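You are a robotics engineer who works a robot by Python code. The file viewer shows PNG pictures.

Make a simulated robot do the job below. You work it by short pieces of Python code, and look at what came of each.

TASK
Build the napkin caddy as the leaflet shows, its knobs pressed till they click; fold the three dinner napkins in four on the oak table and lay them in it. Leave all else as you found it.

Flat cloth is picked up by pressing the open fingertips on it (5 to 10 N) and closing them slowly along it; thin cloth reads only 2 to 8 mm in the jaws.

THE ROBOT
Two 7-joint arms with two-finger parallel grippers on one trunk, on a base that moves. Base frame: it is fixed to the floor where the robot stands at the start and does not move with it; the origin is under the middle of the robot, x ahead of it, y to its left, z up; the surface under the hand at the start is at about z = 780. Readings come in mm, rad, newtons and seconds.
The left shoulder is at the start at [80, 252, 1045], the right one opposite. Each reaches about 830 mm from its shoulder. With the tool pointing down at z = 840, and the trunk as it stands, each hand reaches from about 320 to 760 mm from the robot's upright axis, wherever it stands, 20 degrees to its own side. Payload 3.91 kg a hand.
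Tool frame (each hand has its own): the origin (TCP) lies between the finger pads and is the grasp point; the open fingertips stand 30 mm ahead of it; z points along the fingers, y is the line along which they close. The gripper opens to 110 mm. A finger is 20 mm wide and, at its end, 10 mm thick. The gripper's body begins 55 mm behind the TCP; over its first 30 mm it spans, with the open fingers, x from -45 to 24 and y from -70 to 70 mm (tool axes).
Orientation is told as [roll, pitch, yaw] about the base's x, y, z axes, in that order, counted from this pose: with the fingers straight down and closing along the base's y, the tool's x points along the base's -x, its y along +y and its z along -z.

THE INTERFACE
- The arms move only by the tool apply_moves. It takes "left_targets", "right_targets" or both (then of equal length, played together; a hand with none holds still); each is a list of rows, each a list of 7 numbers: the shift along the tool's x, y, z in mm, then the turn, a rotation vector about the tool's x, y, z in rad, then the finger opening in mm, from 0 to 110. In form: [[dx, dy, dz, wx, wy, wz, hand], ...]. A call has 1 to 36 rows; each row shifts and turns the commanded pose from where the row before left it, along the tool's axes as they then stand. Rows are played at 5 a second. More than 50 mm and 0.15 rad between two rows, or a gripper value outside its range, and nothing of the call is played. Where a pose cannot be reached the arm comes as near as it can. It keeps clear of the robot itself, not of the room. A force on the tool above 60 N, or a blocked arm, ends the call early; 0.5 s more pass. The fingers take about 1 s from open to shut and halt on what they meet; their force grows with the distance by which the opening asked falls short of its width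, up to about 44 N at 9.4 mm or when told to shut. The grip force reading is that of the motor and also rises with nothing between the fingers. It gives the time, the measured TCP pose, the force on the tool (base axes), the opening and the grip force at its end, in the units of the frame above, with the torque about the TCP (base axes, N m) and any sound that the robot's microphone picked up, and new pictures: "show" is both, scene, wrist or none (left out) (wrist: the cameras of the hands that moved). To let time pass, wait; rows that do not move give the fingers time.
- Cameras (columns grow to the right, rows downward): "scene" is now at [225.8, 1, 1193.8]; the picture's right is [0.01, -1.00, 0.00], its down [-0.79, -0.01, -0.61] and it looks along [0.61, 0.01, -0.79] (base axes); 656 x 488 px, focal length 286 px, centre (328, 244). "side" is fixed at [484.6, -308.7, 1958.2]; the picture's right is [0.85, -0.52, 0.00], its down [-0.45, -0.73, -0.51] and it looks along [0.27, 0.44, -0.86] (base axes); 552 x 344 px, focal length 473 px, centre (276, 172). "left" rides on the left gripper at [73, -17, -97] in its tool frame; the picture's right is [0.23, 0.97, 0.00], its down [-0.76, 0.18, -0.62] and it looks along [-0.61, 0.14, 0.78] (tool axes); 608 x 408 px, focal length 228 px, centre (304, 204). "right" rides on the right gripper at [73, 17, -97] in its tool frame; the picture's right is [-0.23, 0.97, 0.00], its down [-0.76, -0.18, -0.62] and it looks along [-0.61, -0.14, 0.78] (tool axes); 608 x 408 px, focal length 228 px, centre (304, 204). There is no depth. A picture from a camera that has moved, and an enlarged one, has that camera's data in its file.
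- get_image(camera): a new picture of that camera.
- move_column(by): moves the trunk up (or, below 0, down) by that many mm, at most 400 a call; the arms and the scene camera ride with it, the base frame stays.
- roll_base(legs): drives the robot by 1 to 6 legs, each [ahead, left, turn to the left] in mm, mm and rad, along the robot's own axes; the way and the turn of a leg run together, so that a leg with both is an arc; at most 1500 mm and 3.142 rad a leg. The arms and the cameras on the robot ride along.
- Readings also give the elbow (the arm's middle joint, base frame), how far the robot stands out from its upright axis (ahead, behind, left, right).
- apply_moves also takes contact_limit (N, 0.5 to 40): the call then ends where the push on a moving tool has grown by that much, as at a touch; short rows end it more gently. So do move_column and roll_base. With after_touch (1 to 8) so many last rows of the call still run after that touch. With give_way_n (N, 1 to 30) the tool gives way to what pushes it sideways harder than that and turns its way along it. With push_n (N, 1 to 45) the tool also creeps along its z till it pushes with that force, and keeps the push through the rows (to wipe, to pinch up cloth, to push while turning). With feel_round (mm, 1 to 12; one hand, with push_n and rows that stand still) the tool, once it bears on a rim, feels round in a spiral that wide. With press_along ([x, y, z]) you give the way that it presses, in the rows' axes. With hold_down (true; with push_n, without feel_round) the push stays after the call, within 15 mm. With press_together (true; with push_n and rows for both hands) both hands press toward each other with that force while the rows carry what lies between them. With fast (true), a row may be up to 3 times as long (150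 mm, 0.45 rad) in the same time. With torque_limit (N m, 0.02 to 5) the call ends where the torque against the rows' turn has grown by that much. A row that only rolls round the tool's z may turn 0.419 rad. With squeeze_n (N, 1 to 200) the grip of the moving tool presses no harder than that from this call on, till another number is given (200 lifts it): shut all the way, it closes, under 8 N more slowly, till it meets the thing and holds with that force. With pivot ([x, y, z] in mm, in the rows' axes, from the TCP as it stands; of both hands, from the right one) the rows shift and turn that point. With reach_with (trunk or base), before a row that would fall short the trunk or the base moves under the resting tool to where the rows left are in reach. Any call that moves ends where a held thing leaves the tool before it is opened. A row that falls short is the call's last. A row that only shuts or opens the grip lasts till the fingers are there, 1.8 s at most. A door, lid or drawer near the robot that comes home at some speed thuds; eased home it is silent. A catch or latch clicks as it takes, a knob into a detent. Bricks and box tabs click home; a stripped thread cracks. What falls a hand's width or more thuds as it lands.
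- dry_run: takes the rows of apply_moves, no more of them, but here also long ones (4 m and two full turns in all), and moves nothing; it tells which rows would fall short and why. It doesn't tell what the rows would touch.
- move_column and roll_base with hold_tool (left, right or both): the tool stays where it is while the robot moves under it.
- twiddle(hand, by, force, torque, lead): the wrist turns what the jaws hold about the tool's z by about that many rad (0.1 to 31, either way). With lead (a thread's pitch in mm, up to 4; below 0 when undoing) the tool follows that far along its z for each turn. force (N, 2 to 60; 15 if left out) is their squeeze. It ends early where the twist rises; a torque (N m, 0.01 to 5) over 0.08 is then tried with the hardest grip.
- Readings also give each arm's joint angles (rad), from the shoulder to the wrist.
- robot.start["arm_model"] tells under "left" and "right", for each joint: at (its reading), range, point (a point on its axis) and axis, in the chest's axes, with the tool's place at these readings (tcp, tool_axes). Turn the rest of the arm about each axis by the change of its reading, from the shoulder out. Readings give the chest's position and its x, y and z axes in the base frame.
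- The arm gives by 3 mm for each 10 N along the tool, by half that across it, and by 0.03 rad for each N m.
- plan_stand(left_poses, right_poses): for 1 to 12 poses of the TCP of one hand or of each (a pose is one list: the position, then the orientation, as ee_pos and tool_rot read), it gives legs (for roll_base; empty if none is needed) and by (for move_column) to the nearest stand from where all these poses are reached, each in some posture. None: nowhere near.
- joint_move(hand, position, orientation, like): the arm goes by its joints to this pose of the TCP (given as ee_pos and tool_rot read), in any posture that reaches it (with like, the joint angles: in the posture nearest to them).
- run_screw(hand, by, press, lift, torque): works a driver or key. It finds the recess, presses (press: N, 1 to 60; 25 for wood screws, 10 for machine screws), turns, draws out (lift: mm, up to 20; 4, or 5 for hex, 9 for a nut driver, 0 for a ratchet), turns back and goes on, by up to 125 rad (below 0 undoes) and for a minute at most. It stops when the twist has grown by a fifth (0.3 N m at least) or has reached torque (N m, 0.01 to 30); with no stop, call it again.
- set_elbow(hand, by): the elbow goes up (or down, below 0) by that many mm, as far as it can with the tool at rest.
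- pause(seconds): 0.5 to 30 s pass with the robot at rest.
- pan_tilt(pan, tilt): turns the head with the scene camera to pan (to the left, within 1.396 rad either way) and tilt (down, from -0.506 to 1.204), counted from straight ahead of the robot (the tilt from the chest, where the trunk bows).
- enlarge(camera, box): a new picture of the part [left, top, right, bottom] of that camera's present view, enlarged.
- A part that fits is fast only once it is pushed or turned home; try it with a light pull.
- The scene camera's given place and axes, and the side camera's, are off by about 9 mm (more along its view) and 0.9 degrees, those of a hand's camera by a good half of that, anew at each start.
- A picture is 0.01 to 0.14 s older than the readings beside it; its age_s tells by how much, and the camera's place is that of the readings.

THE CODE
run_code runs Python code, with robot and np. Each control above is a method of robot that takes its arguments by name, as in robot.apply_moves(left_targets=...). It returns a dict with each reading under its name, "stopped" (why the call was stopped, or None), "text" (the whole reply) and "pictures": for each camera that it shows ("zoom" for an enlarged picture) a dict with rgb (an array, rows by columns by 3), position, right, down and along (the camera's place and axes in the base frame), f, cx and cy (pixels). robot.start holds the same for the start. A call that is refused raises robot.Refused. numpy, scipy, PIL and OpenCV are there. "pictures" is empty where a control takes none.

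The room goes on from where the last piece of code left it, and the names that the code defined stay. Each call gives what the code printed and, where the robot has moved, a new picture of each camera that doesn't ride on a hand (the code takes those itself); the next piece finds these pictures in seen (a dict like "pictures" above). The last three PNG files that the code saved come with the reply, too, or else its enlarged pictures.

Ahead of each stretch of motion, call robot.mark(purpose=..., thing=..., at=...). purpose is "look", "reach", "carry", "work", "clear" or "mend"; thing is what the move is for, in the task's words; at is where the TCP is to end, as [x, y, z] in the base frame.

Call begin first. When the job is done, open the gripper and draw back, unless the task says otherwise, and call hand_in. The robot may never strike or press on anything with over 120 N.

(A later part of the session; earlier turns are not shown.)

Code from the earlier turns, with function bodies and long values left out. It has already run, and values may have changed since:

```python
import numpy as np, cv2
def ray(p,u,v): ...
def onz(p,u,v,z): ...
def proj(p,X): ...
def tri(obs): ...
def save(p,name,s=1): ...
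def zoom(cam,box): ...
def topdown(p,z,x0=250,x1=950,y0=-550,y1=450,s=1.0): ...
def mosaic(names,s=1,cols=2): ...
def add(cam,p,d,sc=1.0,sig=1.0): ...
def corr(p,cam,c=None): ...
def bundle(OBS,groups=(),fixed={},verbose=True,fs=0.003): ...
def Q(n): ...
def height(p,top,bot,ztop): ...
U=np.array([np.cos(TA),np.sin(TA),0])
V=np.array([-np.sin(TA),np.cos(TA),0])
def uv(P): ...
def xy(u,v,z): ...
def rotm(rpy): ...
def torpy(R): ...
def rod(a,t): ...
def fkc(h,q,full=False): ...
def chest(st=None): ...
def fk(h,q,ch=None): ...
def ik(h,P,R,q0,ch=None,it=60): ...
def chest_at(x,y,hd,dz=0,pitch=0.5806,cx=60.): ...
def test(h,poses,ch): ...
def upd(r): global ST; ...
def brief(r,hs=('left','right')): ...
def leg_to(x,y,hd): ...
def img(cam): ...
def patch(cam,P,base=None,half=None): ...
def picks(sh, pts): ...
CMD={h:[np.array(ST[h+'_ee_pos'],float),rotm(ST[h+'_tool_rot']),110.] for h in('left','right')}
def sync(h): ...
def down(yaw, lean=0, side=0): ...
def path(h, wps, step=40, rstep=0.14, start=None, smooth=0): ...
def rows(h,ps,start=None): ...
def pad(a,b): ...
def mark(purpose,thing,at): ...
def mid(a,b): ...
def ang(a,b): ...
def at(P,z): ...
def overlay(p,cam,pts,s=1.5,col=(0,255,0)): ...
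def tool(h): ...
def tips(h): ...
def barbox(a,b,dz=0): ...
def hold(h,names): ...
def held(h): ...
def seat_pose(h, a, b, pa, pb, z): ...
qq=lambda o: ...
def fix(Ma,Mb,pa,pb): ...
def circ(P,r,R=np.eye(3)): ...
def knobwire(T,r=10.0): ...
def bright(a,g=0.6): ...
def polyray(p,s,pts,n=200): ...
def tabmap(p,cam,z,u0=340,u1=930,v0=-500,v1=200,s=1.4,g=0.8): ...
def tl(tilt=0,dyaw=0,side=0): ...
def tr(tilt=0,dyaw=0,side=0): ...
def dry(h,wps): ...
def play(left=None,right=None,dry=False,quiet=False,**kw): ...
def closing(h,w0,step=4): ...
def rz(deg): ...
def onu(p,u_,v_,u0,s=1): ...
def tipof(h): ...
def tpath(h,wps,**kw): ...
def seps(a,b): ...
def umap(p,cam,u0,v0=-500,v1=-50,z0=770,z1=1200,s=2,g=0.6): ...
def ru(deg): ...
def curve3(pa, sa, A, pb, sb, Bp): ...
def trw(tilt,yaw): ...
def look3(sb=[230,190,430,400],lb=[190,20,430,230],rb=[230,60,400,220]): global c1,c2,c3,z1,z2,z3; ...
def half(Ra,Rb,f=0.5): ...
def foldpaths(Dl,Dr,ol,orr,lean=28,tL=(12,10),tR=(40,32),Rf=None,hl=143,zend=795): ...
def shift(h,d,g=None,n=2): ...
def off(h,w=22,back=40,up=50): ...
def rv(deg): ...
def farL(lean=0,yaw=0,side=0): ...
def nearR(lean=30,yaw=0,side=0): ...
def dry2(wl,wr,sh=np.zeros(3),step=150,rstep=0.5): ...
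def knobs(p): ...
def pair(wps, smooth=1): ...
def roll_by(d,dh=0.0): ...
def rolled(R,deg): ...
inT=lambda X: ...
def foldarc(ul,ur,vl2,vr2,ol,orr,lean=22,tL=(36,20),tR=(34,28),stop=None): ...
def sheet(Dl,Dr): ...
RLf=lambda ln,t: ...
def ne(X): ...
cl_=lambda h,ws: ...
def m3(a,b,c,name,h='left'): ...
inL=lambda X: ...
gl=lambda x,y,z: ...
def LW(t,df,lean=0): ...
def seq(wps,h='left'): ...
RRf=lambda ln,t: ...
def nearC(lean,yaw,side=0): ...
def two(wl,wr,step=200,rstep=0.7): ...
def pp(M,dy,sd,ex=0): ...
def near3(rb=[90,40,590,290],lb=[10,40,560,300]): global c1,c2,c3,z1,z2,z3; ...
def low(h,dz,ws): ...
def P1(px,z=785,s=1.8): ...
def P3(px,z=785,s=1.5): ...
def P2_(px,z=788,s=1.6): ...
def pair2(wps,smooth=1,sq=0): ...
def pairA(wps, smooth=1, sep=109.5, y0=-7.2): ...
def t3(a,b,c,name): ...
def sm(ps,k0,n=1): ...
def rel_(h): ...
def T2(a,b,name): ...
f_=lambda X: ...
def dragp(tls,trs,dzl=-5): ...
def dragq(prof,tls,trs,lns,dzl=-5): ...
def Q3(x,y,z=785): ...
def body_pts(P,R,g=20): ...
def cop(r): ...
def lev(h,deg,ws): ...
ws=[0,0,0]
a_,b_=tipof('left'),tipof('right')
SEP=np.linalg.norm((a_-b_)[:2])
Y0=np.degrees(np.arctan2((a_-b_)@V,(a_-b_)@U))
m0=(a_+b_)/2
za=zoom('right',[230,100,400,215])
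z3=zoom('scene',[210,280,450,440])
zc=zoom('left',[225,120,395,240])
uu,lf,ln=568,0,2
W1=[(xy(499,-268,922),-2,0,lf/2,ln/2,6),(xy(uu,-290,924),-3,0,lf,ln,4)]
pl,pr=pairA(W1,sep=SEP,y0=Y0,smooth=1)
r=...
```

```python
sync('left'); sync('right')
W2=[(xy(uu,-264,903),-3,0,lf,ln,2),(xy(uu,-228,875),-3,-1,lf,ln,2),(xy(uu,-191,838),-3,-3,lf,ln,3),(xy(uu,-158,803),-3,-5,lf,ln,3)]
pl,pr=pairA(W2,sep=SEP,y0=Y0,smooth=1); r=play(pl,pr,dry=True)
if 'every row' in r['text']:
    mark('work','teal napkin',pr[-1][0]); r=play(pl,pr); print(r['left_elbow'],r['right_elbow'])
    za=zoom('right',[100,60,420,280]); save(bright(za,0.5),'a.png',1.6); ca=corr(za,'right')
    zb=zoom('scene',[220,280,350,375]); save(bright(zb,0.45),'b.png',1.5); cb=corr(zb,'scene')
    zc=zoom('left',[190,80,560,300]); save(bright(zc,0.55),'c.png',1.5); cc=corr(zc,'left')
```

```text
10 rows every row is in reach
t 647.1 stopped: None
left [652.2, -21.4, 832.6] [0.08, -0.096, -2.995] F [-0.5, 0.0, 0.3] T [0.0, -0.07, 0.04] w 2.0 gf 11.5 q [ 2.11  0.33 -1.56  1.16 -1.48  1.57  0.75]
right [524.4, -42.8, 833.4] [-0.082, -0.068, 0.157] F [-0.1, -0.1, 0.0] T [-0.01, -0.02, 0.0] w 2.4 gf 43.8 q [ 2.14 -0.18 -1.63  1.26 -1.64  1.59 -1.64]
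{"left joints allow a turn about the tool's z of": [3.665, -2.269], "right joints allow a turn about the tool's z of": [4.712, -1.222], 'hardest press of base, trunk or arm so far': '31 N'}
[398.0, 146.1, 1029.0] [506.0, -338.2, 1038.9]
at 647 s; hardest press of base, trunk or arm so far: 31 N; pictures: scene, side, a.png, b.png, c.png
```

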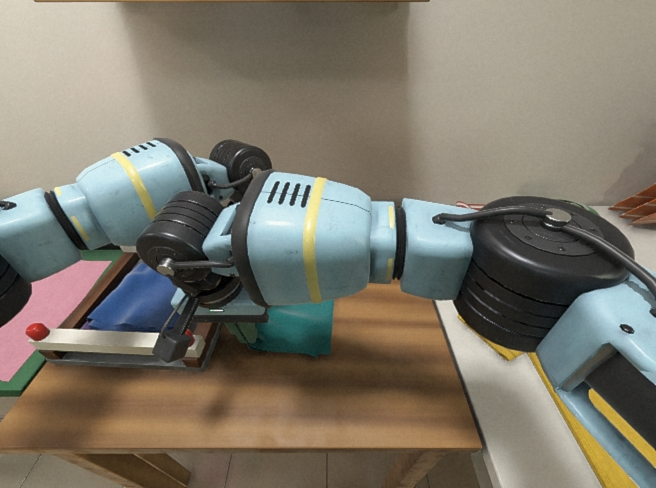

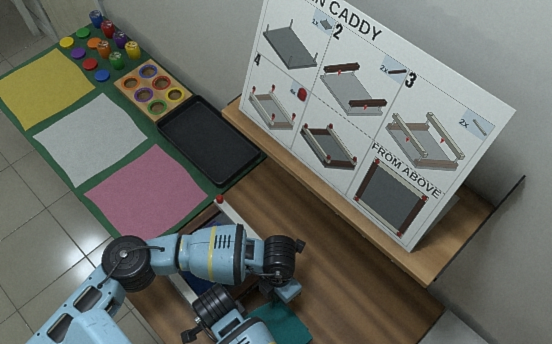

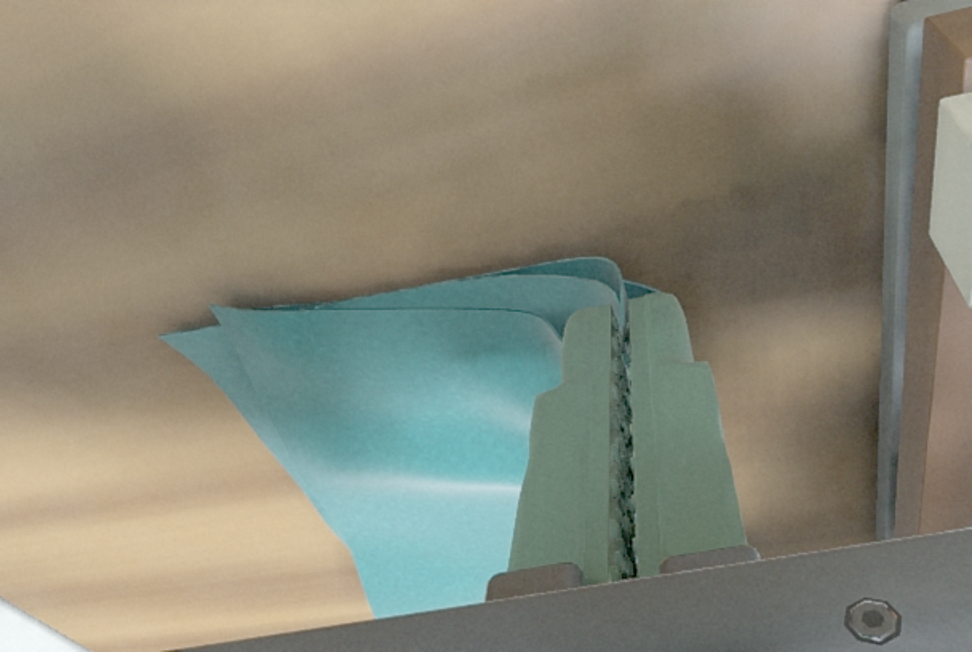

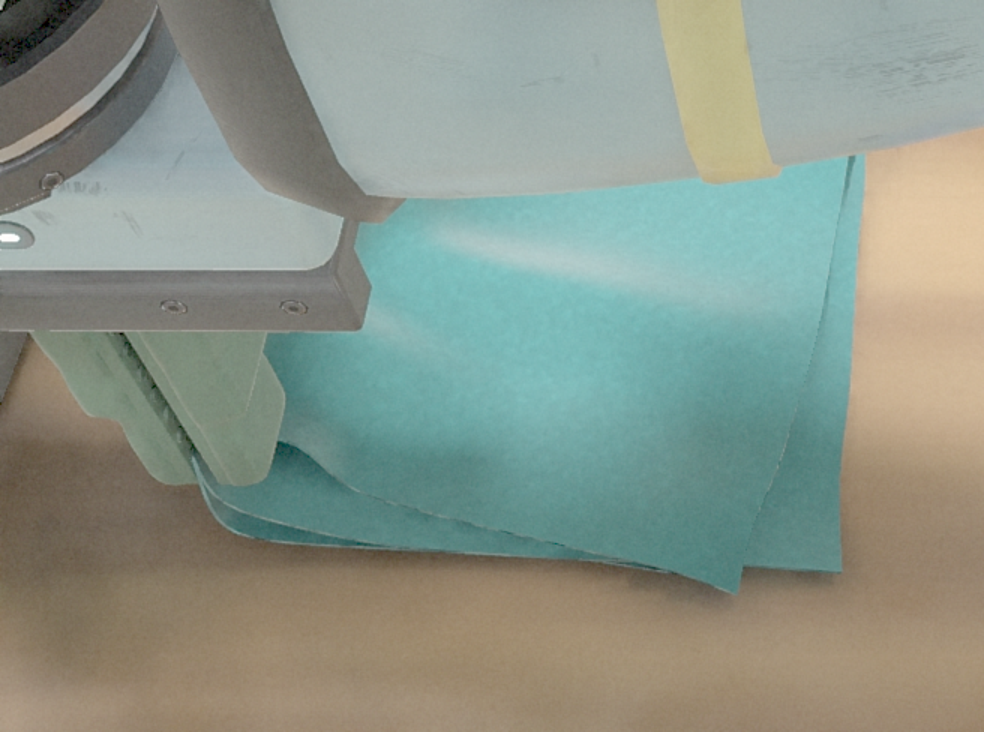

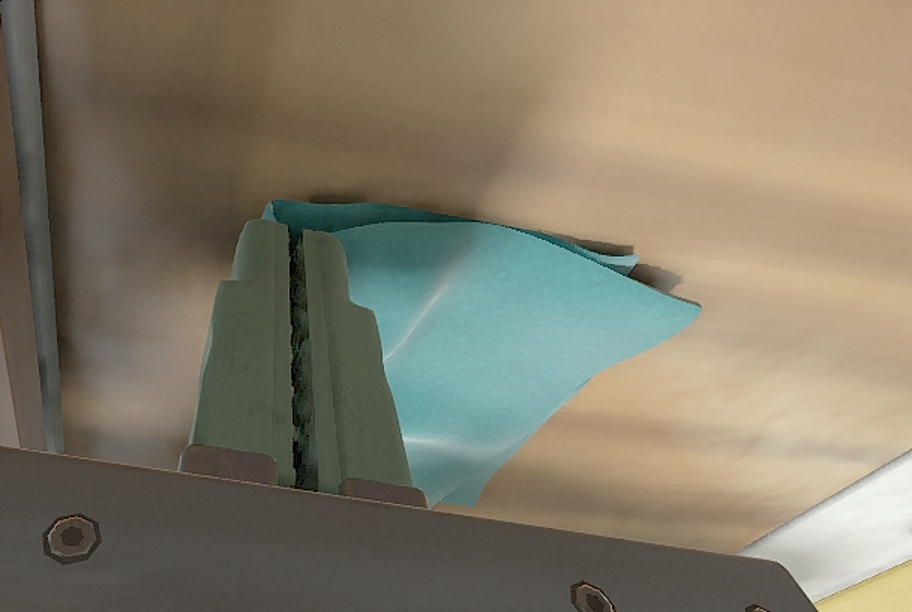

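```python
for nm_,p,z_ in (('top',(738,594),790),('2nd',(842,572),787)): print(nm_,uv(onz(cb,p[0]/1.5,p[1]/1.5,z_)).round(0))
print('far top',uv(onz(cc,701/1.5,307/1.5,792)).round(0),'far low',uv(onz(cc,638/1.5,257/1.5,788)).round(0))
W3=[(xy(575,-200,857),-3,-2,lf,ln,3),(xy(579,-234,896),-3,0,lf,ln,2)]
W4=[(xy(582,-210,878),-3,-3,lf,ln,2),(xy(584,-184,855),-3,-6,lf,ln,2),(xy(585,-167,831),-3,-8,lf,ln,3)]
pl,pr=pairA(W3+W4,sep=SEP,y0=Y0,smooth=0); r=play(pl,pr,dry=True)
if 'every row' in r['text']:
    pl,pr=pairA(W3,sep=SEP,y0=Y0,smooth=1)
    mark('carry','teal napkin',pr[-1][0]+236*V+2*U); r=play(pl,pr,quiet=True)
    r=roll_by(236*V+2*U)
    print(uv(tipof('left')),uv(tipof('right')),r['left_grip_width'],r['right_grip_width'],r['left_elbow'],r['right_elbow'])
    za=zoom('right',[100,20,460,280]); save(bright(za,0.5),'a.png',1.6); ca=corr(za,'right')
    zb=zoom('scene',[220,250,420,390]); save(bright(zb,0.45),'b.png',1.5); cb=corr(zb,'scene')
    zc=zoom('left',[150,40,520,300]); save(bright(zc,0.55),'c.png',1.5); cc=corr(zc,'left')
```

```text
top [ 480. -257.  790.]
2nd [ 487. -278.  787.]
far top [ 624. -295.  792.] far low [ 636. -266.  788.]
12 rows every row is in reach
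None None stand [ 19.7 -40.1   0. ] 0.46
[641.467   0.664 896.238] [517.002   7.153 896.369] 2.0 2.4 [377.1, 285.0, 1082.0] [485.9, -192.9, 1081.8]
at 652 s; hardest press of base, trunk or arm so far: 31 N; pictures: scene, side, a.png, b.png, c.png
```

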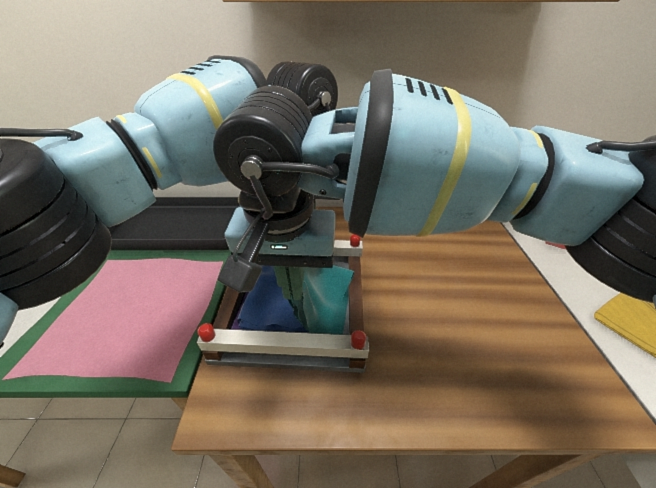

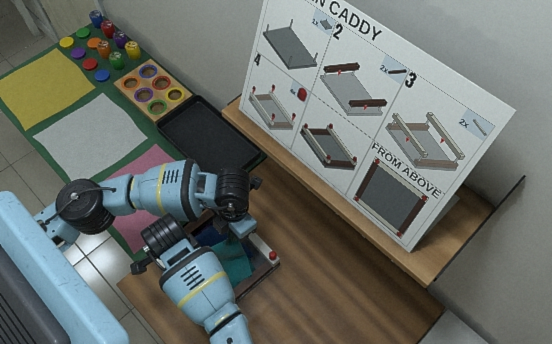

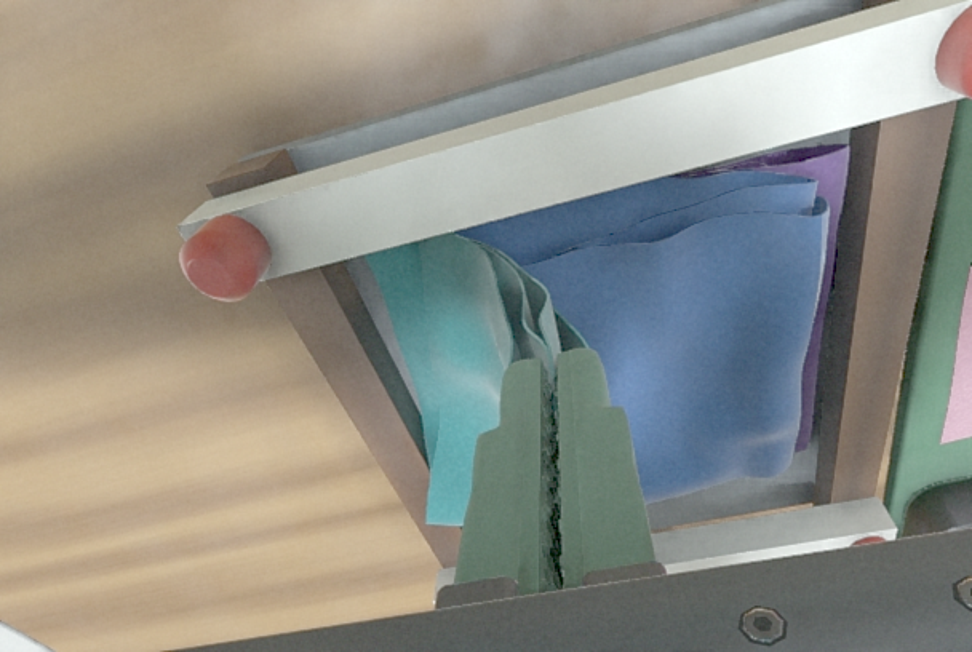

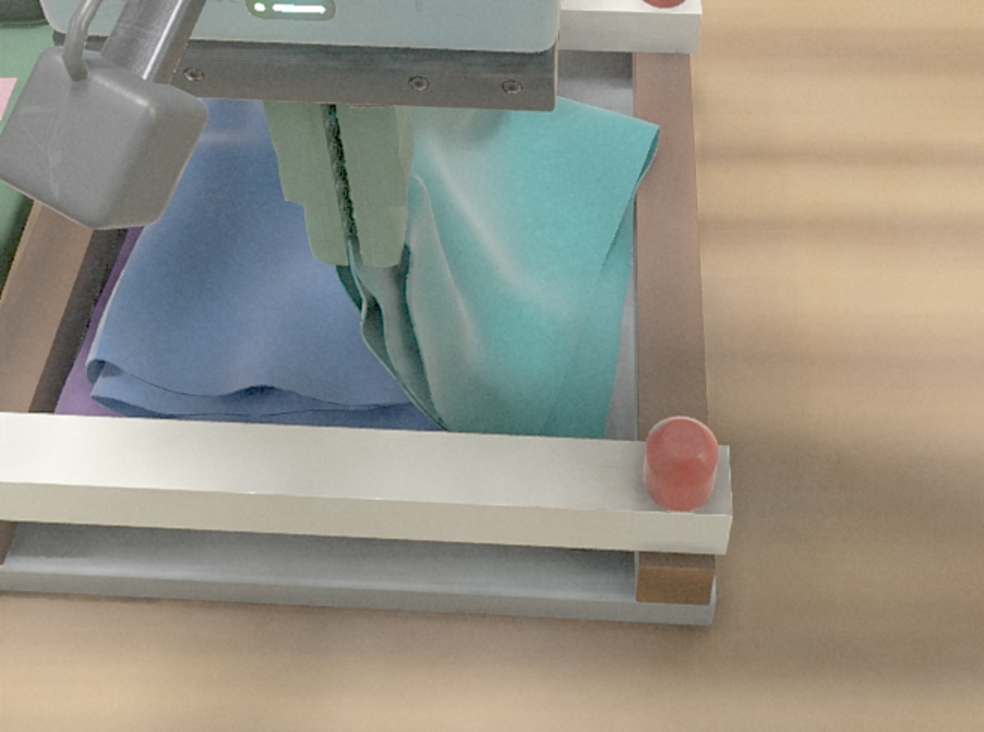

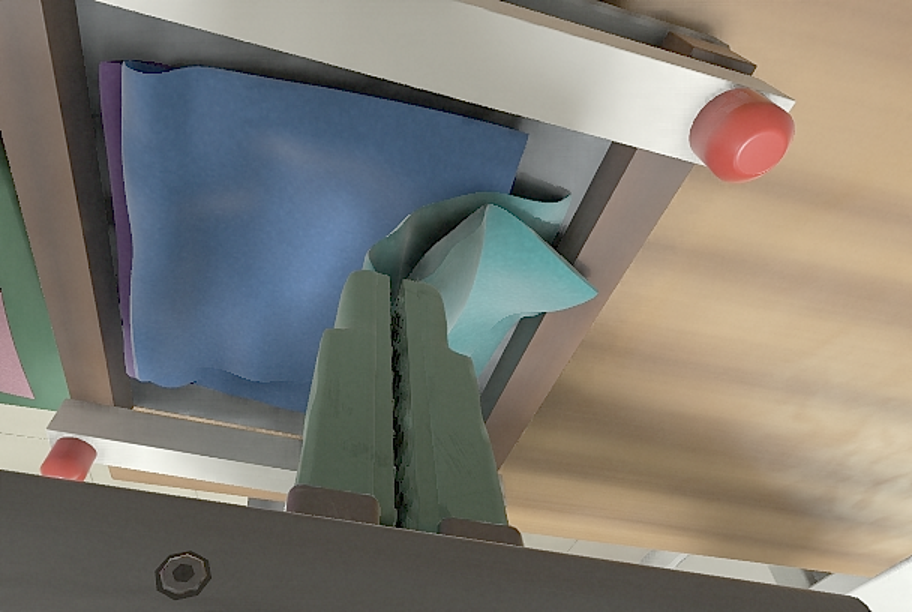

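```python
W4=[(xy(588,29,877),-3,-3,lf,ln,2),(xy(593,54,853),-2,-6,lf,ln,2),(xy(594,72,829),-2,-8,lf,ln,3)]
pl,pr=pairA(W4,sep=SEP,y0=Y0,smooth=1); r=play(pl,pr,dry=True)
if 'every row' in r['text']:
    mark('carry','teal napkin',pr[-1][0]); r=play(pl,pr)
    za=zoom('right',[60,20,460,300]); save(bright(za,0.5),'a.png',1.6); ca=corr(za,'right')
    zs=zoom('side',[170,195,290,295]); save(bright(zs,0.5),'b.png',1.8); cs=corr(zs,'side')
    zc=zoom('left',[150,40,560,300]); save(bright(zc,0.55),'c.png',1.5); cc=corr(zc,'left')
```

```text
7 rows every row is in reach
t 653.6 stopped: None
left [628.1, 211.3, 858.5] [0.136, -0.096, -2.99] F [0.0, -0.1, -0.1] T [0.01, -0.01, 0.03] w 2.0 gf 11.5 q [ 2.13  0.27 -1.51  0.99 -1.45  1.6   0.66]
right [501.8, 188.7, 858.9] [-0.136, -0.08, 0.176] F [-0.3, -0.1, -0.2] T [0.03, -0.04, 0.02] w 2.4 gf 43.8 q [ 2.19 -0.21 -1.62  1.14 -1.62  1.66 -1.75]
{"left joints allow a turn about the tool's z of": [3.665, -2.269], "right joints allow a turn about the tool's z of": [4.712, -1.222], 'hardest press of base, trunk or arm so far': '31 N'}
at 655 s; hardest press of base, trunk or arm so far: 31 N; pictures: scene, side, a.png, b.png, c.png
```

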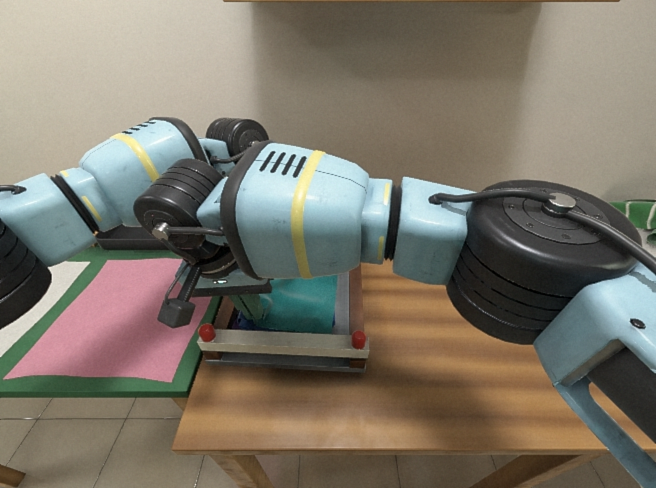

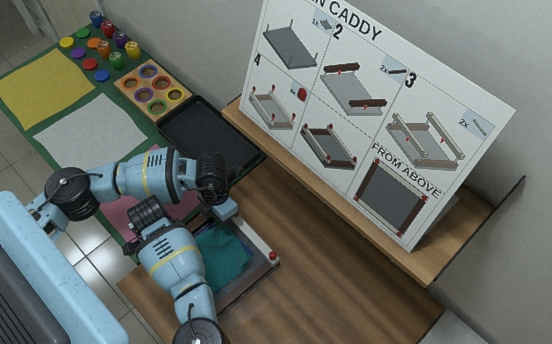

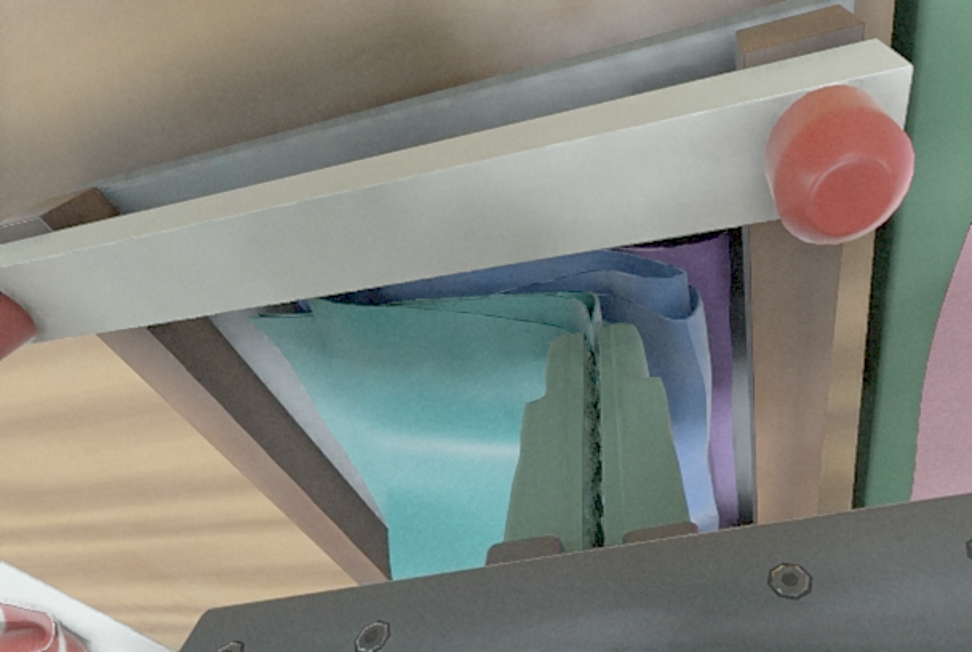

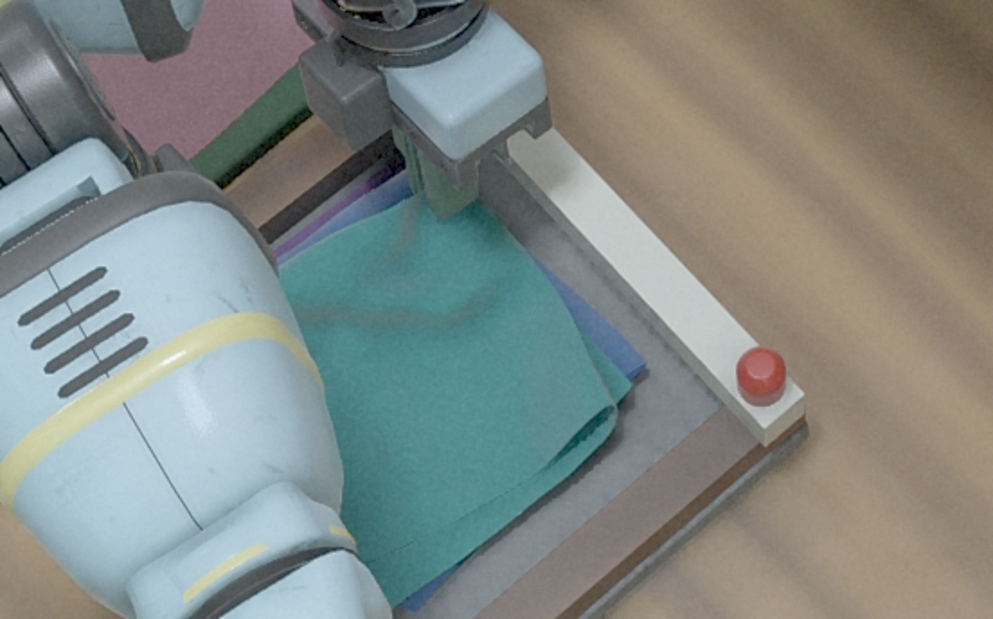

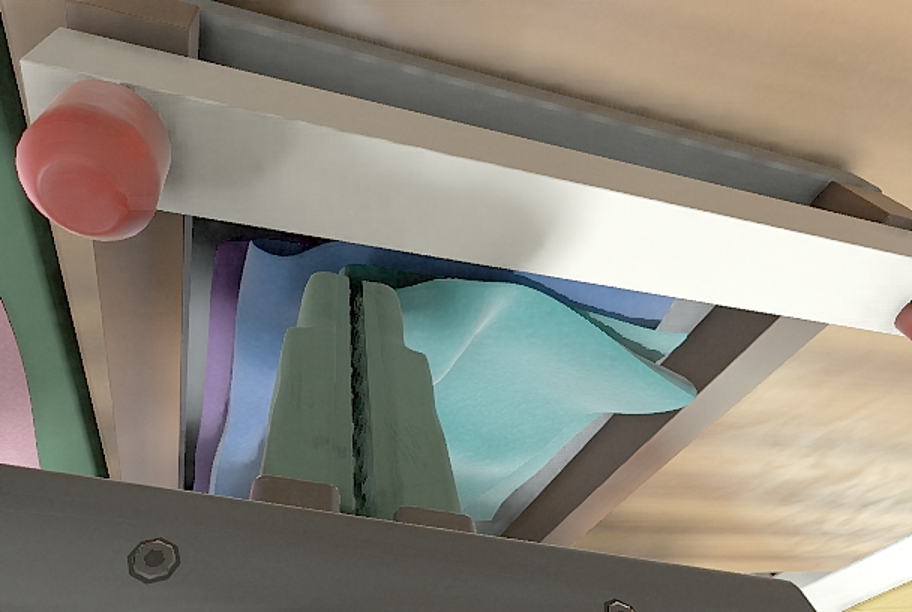

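```python
def rel_(h):
    t_=tipof(h); R=CMD[h][1]
    return tpath(h,[(t_+4*V,rv(1)@R,16,-2),(t_+25*V+[0,0,1],rv(7)@R,16,-3),(t_+30*V+[0,0,28],rv(9)@R,16,-2),(t_+8*V-8*U+[0,0,82],rv(9)@R,24,-2)])
pl,pr=rel_('left'),rel_('right'); r=play(pl,pr,dry=True)
if 'every row' in r['text']:
    mark('clear','teal napkin',pr[-1][0]); r=play(pl,pr)
    za=zoom('right',[60,20,460,300]); save(bright(za,0.5),'a.png',1.6); ca=corr(za,'right')
    zs=zoom('side',[170,195,290,295]); save(bright(zs,0.5),'b.png',1.8); cs=corr(zs,'side')
    zc=zoom('left',[150,40,560,300]); save(bright(zc,0.55),'c.png',1.5); cc=corr(zc,'left')
```

```text
9 rows every row is in reach
t 659.6 stopped: None
left [619.4, 212.9, 940.8] [-0.019, -0.105, -2.974] F [0.0, -0.2, 0.0] T [0.02, -0.01, 0.02] w 24.1 gf 0.0 q [ 2.28  0.21 -1.52  0.96 -1.45  1.79  0.71]
right [492.5, 190.0, 941.3] [0.017, -0.072, 0.166] F [0.2, 0.1, -0.3] T [-0.02, 0.02, 0.0] w 24.5 gf 0.0 q [ 2.29 -0.13 -1.47  1.24 -1.54  1.67 -1.71]
{"left joints allow a turn about the tool's z of": [3.665, -2.269], "right joints allow a turn about the tool's z of": [1.571, -1.222], 'hardest press of base, trunk or arm so far': '31 N'}
at 660 s; hardest press of base, trunk or arm so far: 31 N; pictures: scene, side, a.png, b.png, c.png
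```

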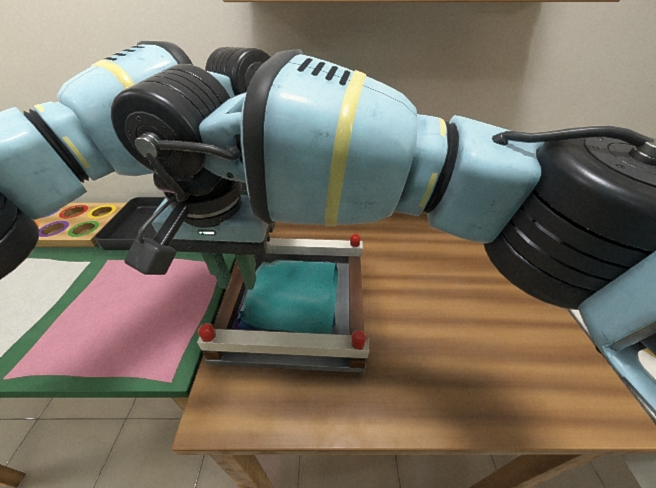

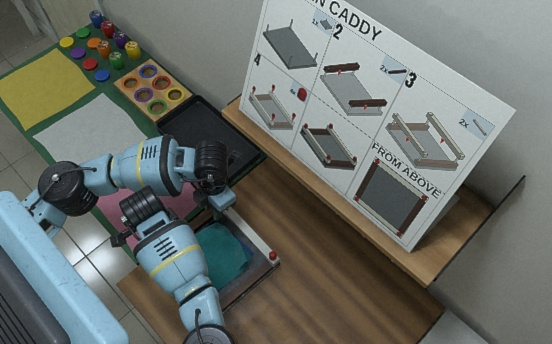

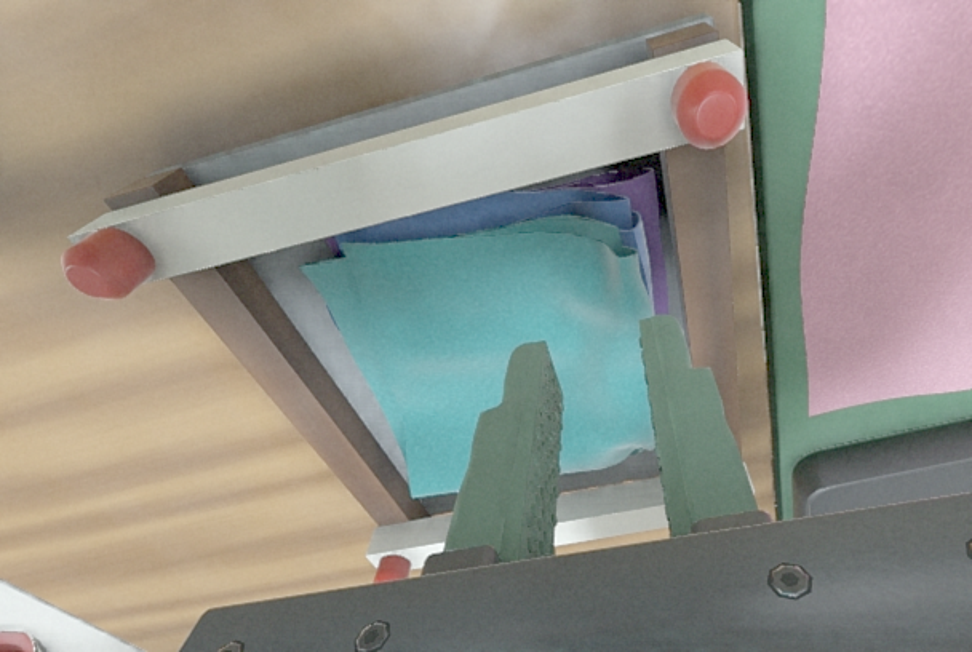

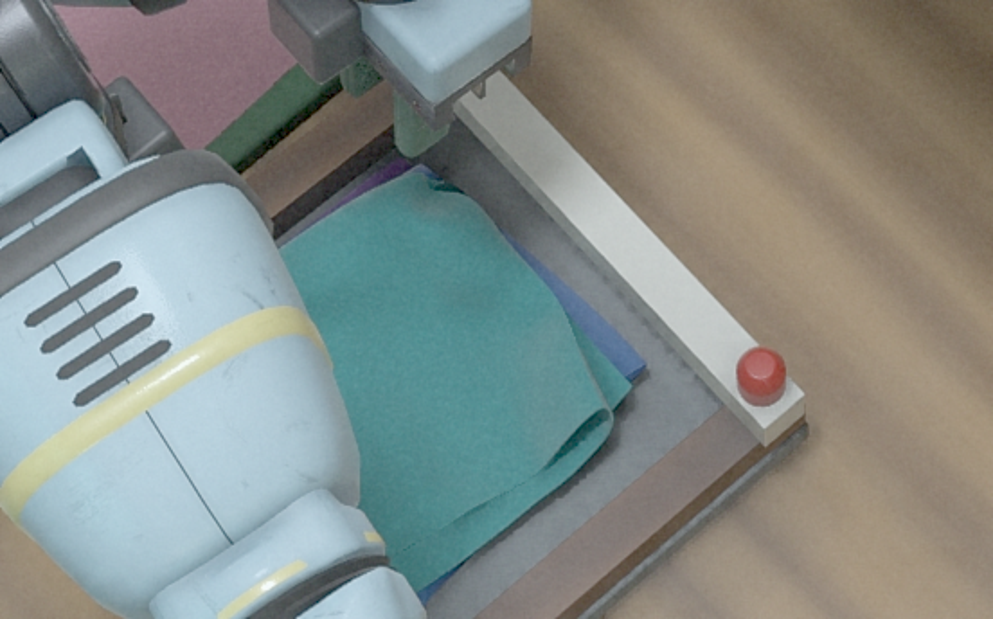

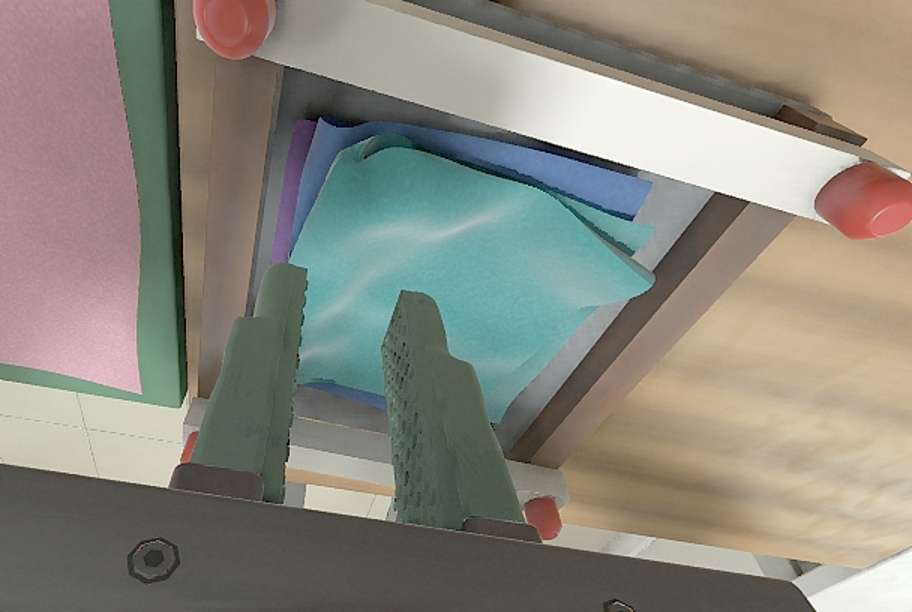

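```python
pl=tpath('left',[(xy(600,150,955),None,60,-3),(xy(500,240,1000),None,60,-4)],smooth=1)
pr=tpath('right',[(xy(490,-30,955),None,60,-3),(xy(440,-200,1000),None,60,-4)],smooth=1)
r=play(pl,pr,dry=True)
if 'every row' in r['text']:
    mark('clear','napkin caddy',pr[-1][0]); r=play(pl,pr); print(r['left_elbow'],r['right_elbow'])
    zb=zoom('scene',[185,220,385,380]); save(bright(zb,0.6),'a.png',1.6); cb=corr(zb,'scene')
    zs=zoom('side',[135,185,295,335]); save(bright(zs,0.55),'b.png',1.9); cs=corr(zs,'side')
    zs2=zoom('side',[235,0,525,260]); save(bright(zs2,0.8),'c.png',1.9)
    print(knobs(img('scene')).round(0).tolist())
```

```text
7 rows every row is in reach
t 661.4 stopped: None
left [440.7, 340.5, 1030.5] [-0.019, -0.103, -2.976] F [0.0, -0.4, 0.4] T [0.05, -0.01, 0.03] w 59.8 gf 0.1 q [ 2.56  0.86 -1.58  1.74 -1.19  1.89  0.87]
right [470.2, -103.1, 1030.4] [0.017, -0.075, 0.166] F [-0.1, 0.5, -0.2] T [-0.08, -0.02, 0.01] w 60.5 gf 0.1 q [ 2.49  0.74 -1.38  2.08 -1.21  1.78 -1.69]
{"left joints allow a turn about the tool's z of": [3.84, -2.269], "right joints allow a turn about the tool's z of": [4.712, -1.396], 'hardest press of base, trunk or arm so far': '31 N'}
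[214.0, 506.1, 1137.0] [448.1, -406.0, 1137.0]
[[697.0, 125.0, 852.0], [688.0, -87.0, 852.0], [485.0, 135.0, 852.0], [475.0, -77.0, 852.0]]
at 661 s; hardest press of base, trunk or arm so far: 31 N; pictures: scene, side, a.png, b.png, c.png
```

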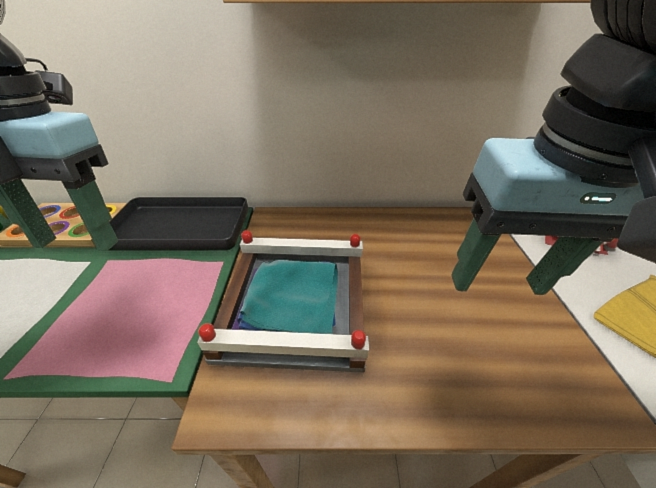

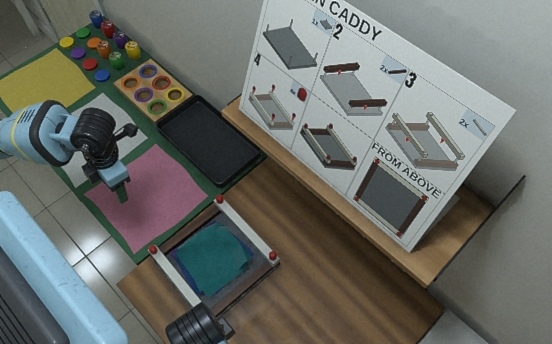

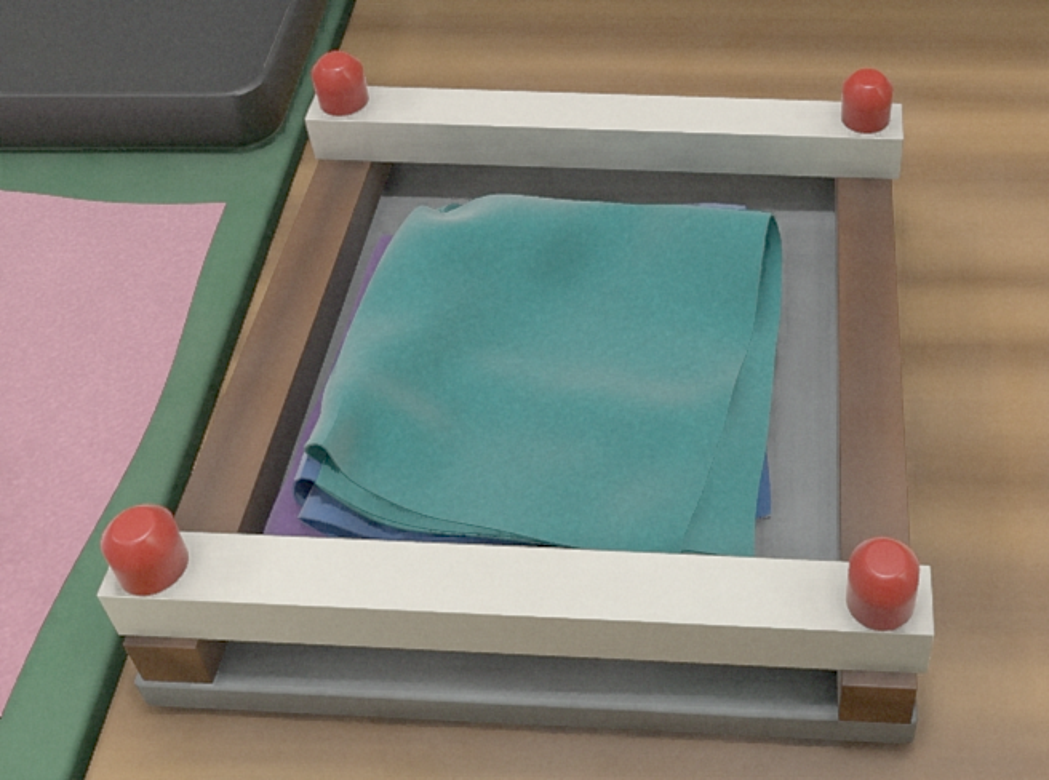

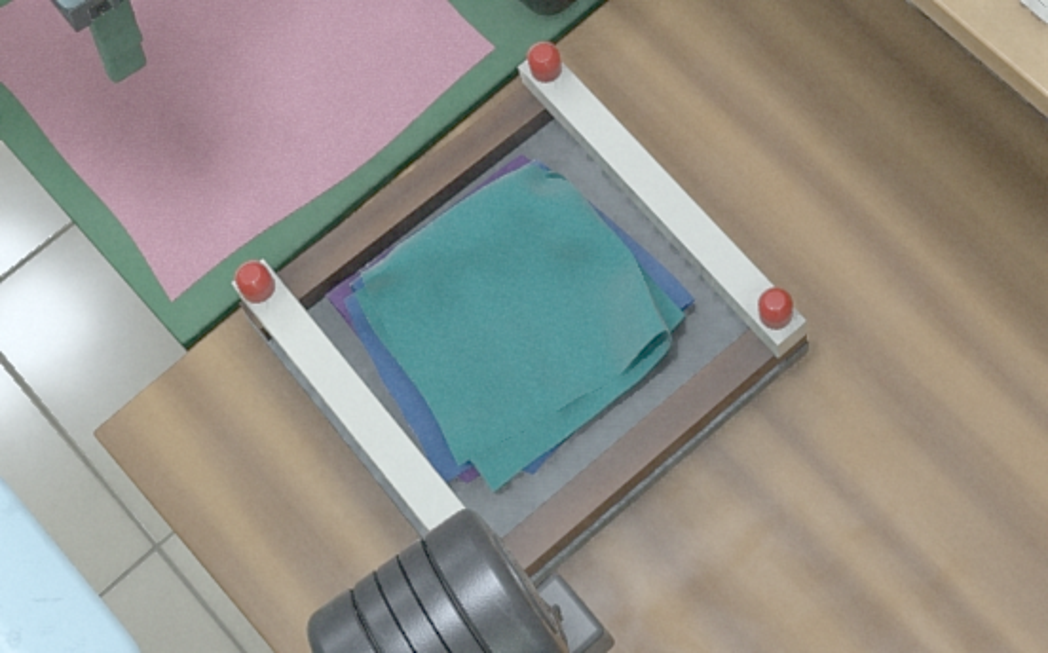

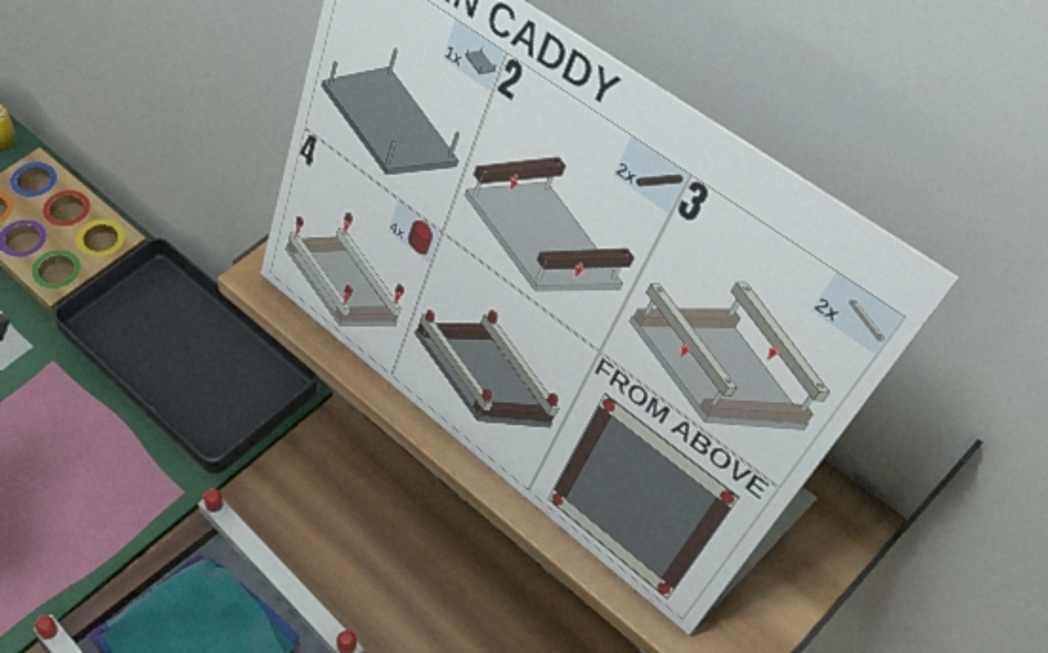

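```python
tiles=[]
for (x,y) in((207,338),(358,345),(247,240),(355,244)):
    z=zoom('scene',[x-20,y-18,x+20,y+22]); im=bright(z,0.6); h_,w_=im.shape[:2]
    tiles.append(cv2.resize(np.ascontiguousarray(im),(480,int(480*h_/w_))))
save(np.vstack([np.hstack(tiles[2:]),np.hstack(tiles[:2])]),'a.png')
zb=zoom('scene',[185,220,385,380]); cb=corr(zb,'scene'); zs=zoom('side',[135,185,295,335]); cs=corr(zs,'side')
for nm_,p,q in(('teal far right loop top',(773,215),(668,333)),('teal near left',(310,448),(362,274))):
    X,e=tri([(cb,p[0]/1.6,p[1]/1.6),(cs,q[0]/1.9,q[1]/1.9)]); print(nm_,uv(X).round(0),np.round(e,1))
save(tabmap(zs,'side',812,u0=450,u1=720,v0=-110,v1=160,s=3,g=0.55),'b.png')
```

```text
teal far right loop top [636. -49. 837.] [0.8 0.8]
teal near left [534. 103. 833.] [0.7 0.7]
at 661 s; hardest press of base, trunk or arm so far: 31 N; pictures: a.png, b.png
```

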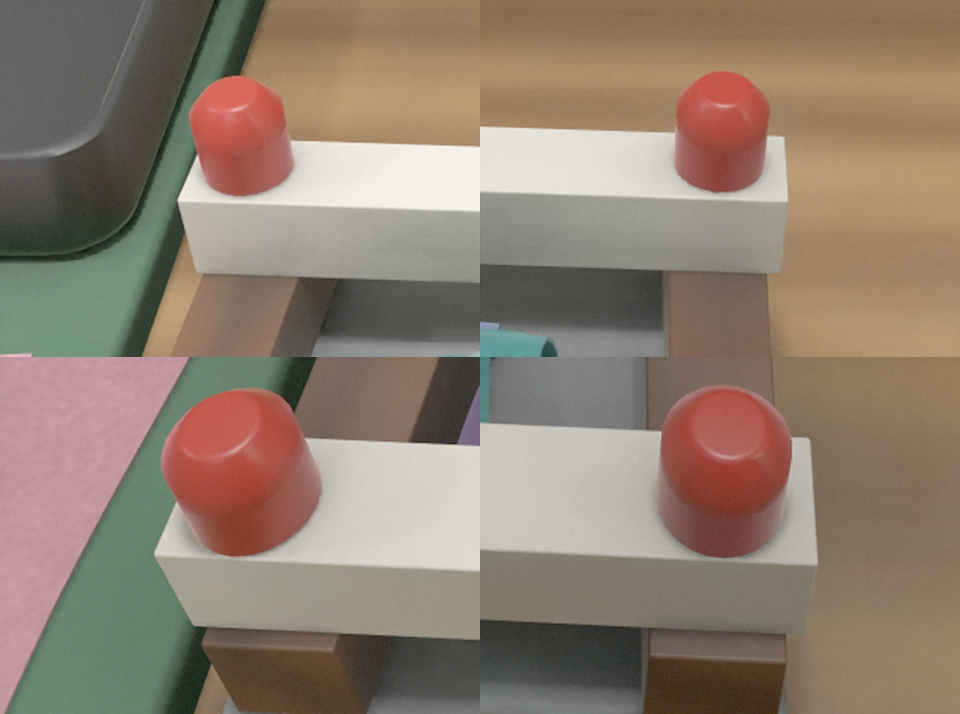

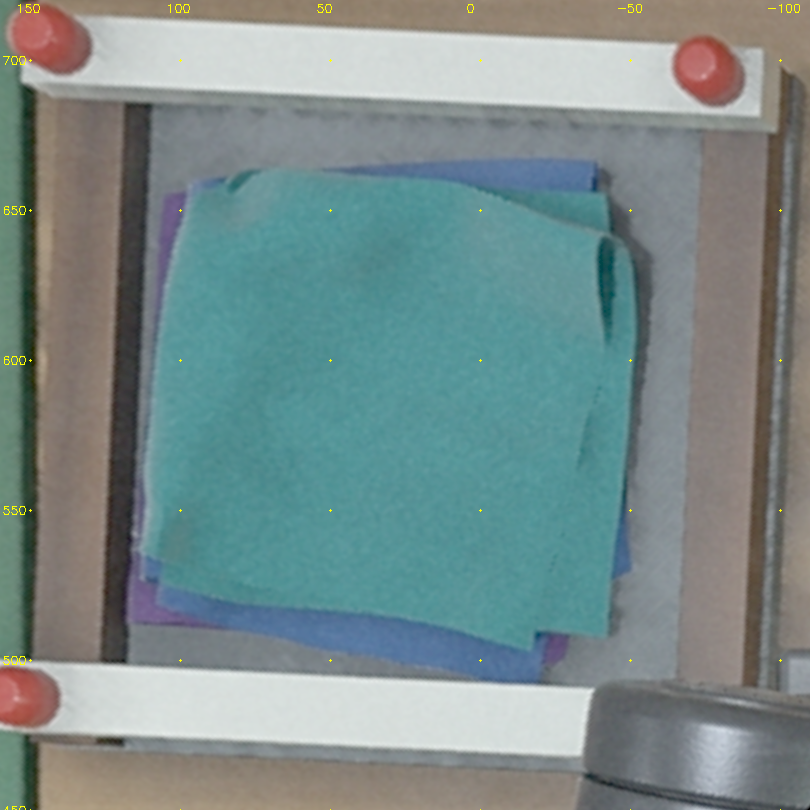

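```python
for nm_,p,q in(('white far right near top corner',(902,139),(780,346)),('white far left near top corner',(306,119),(520,66)),('white near left, far top corner',(129,531),(263,260)),('teal loop top',(773,215),(668,333)),('teal near left',(310,448),(362,274)),('blue right corner',(770,517),(533,473)),('teal far left',(415,209),(533,163))):
    X,e=tri([(cb,p[0]/1.6,p[1]/1.6),(cs,q[0]/1.9,q[1]/1.9)]); print(nm_,uv(X).round(0),np.round(e,1))
z1=zoom('right',[330,60,608,330]); save(bright(z1,0.6),'a.png',1.6)
z2=zoom('left',[330,60,608,330]); save(bright(z2,0.6),'b.png',1.6)
```

```text
white far right near top corner [ 675. -101.  841.] [0.8 0.8]
white far left near top corner [687. 138. 841.] [0.1 0.1]
white near left, far top corner [497. 147. 842.] [0.6 0.6]
teal loop top [636. -49. 837.] [0.8 0.8]
teal near left [534. 103. 833.] [0.7 0.7]
blue right corner [531. -46. 799.] [0.8 0.8]
teal far left [654.  91. 824.] [0. 0.]
at 661 s; hardest press of base, trunk or arm so far: 31 N; pictures: a.png, b.png
```

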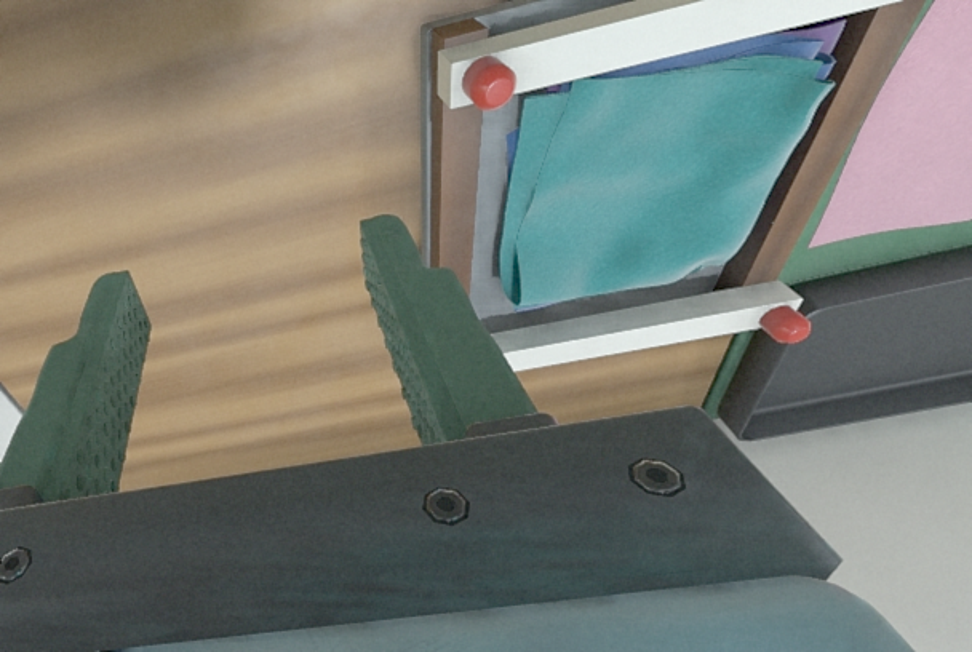

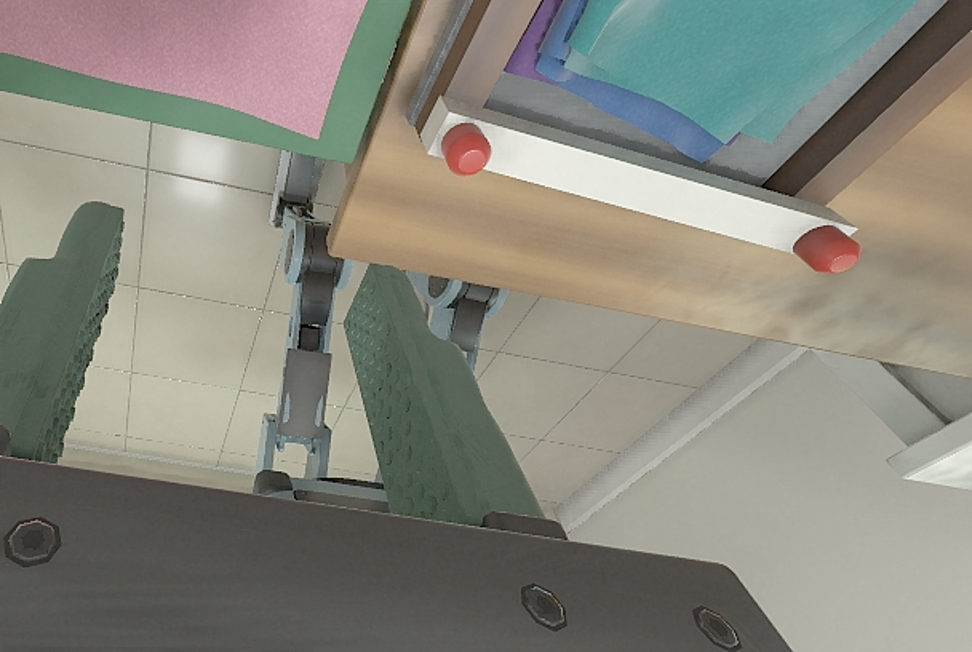

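Request:
hand_in()

```text
Handed in.
```

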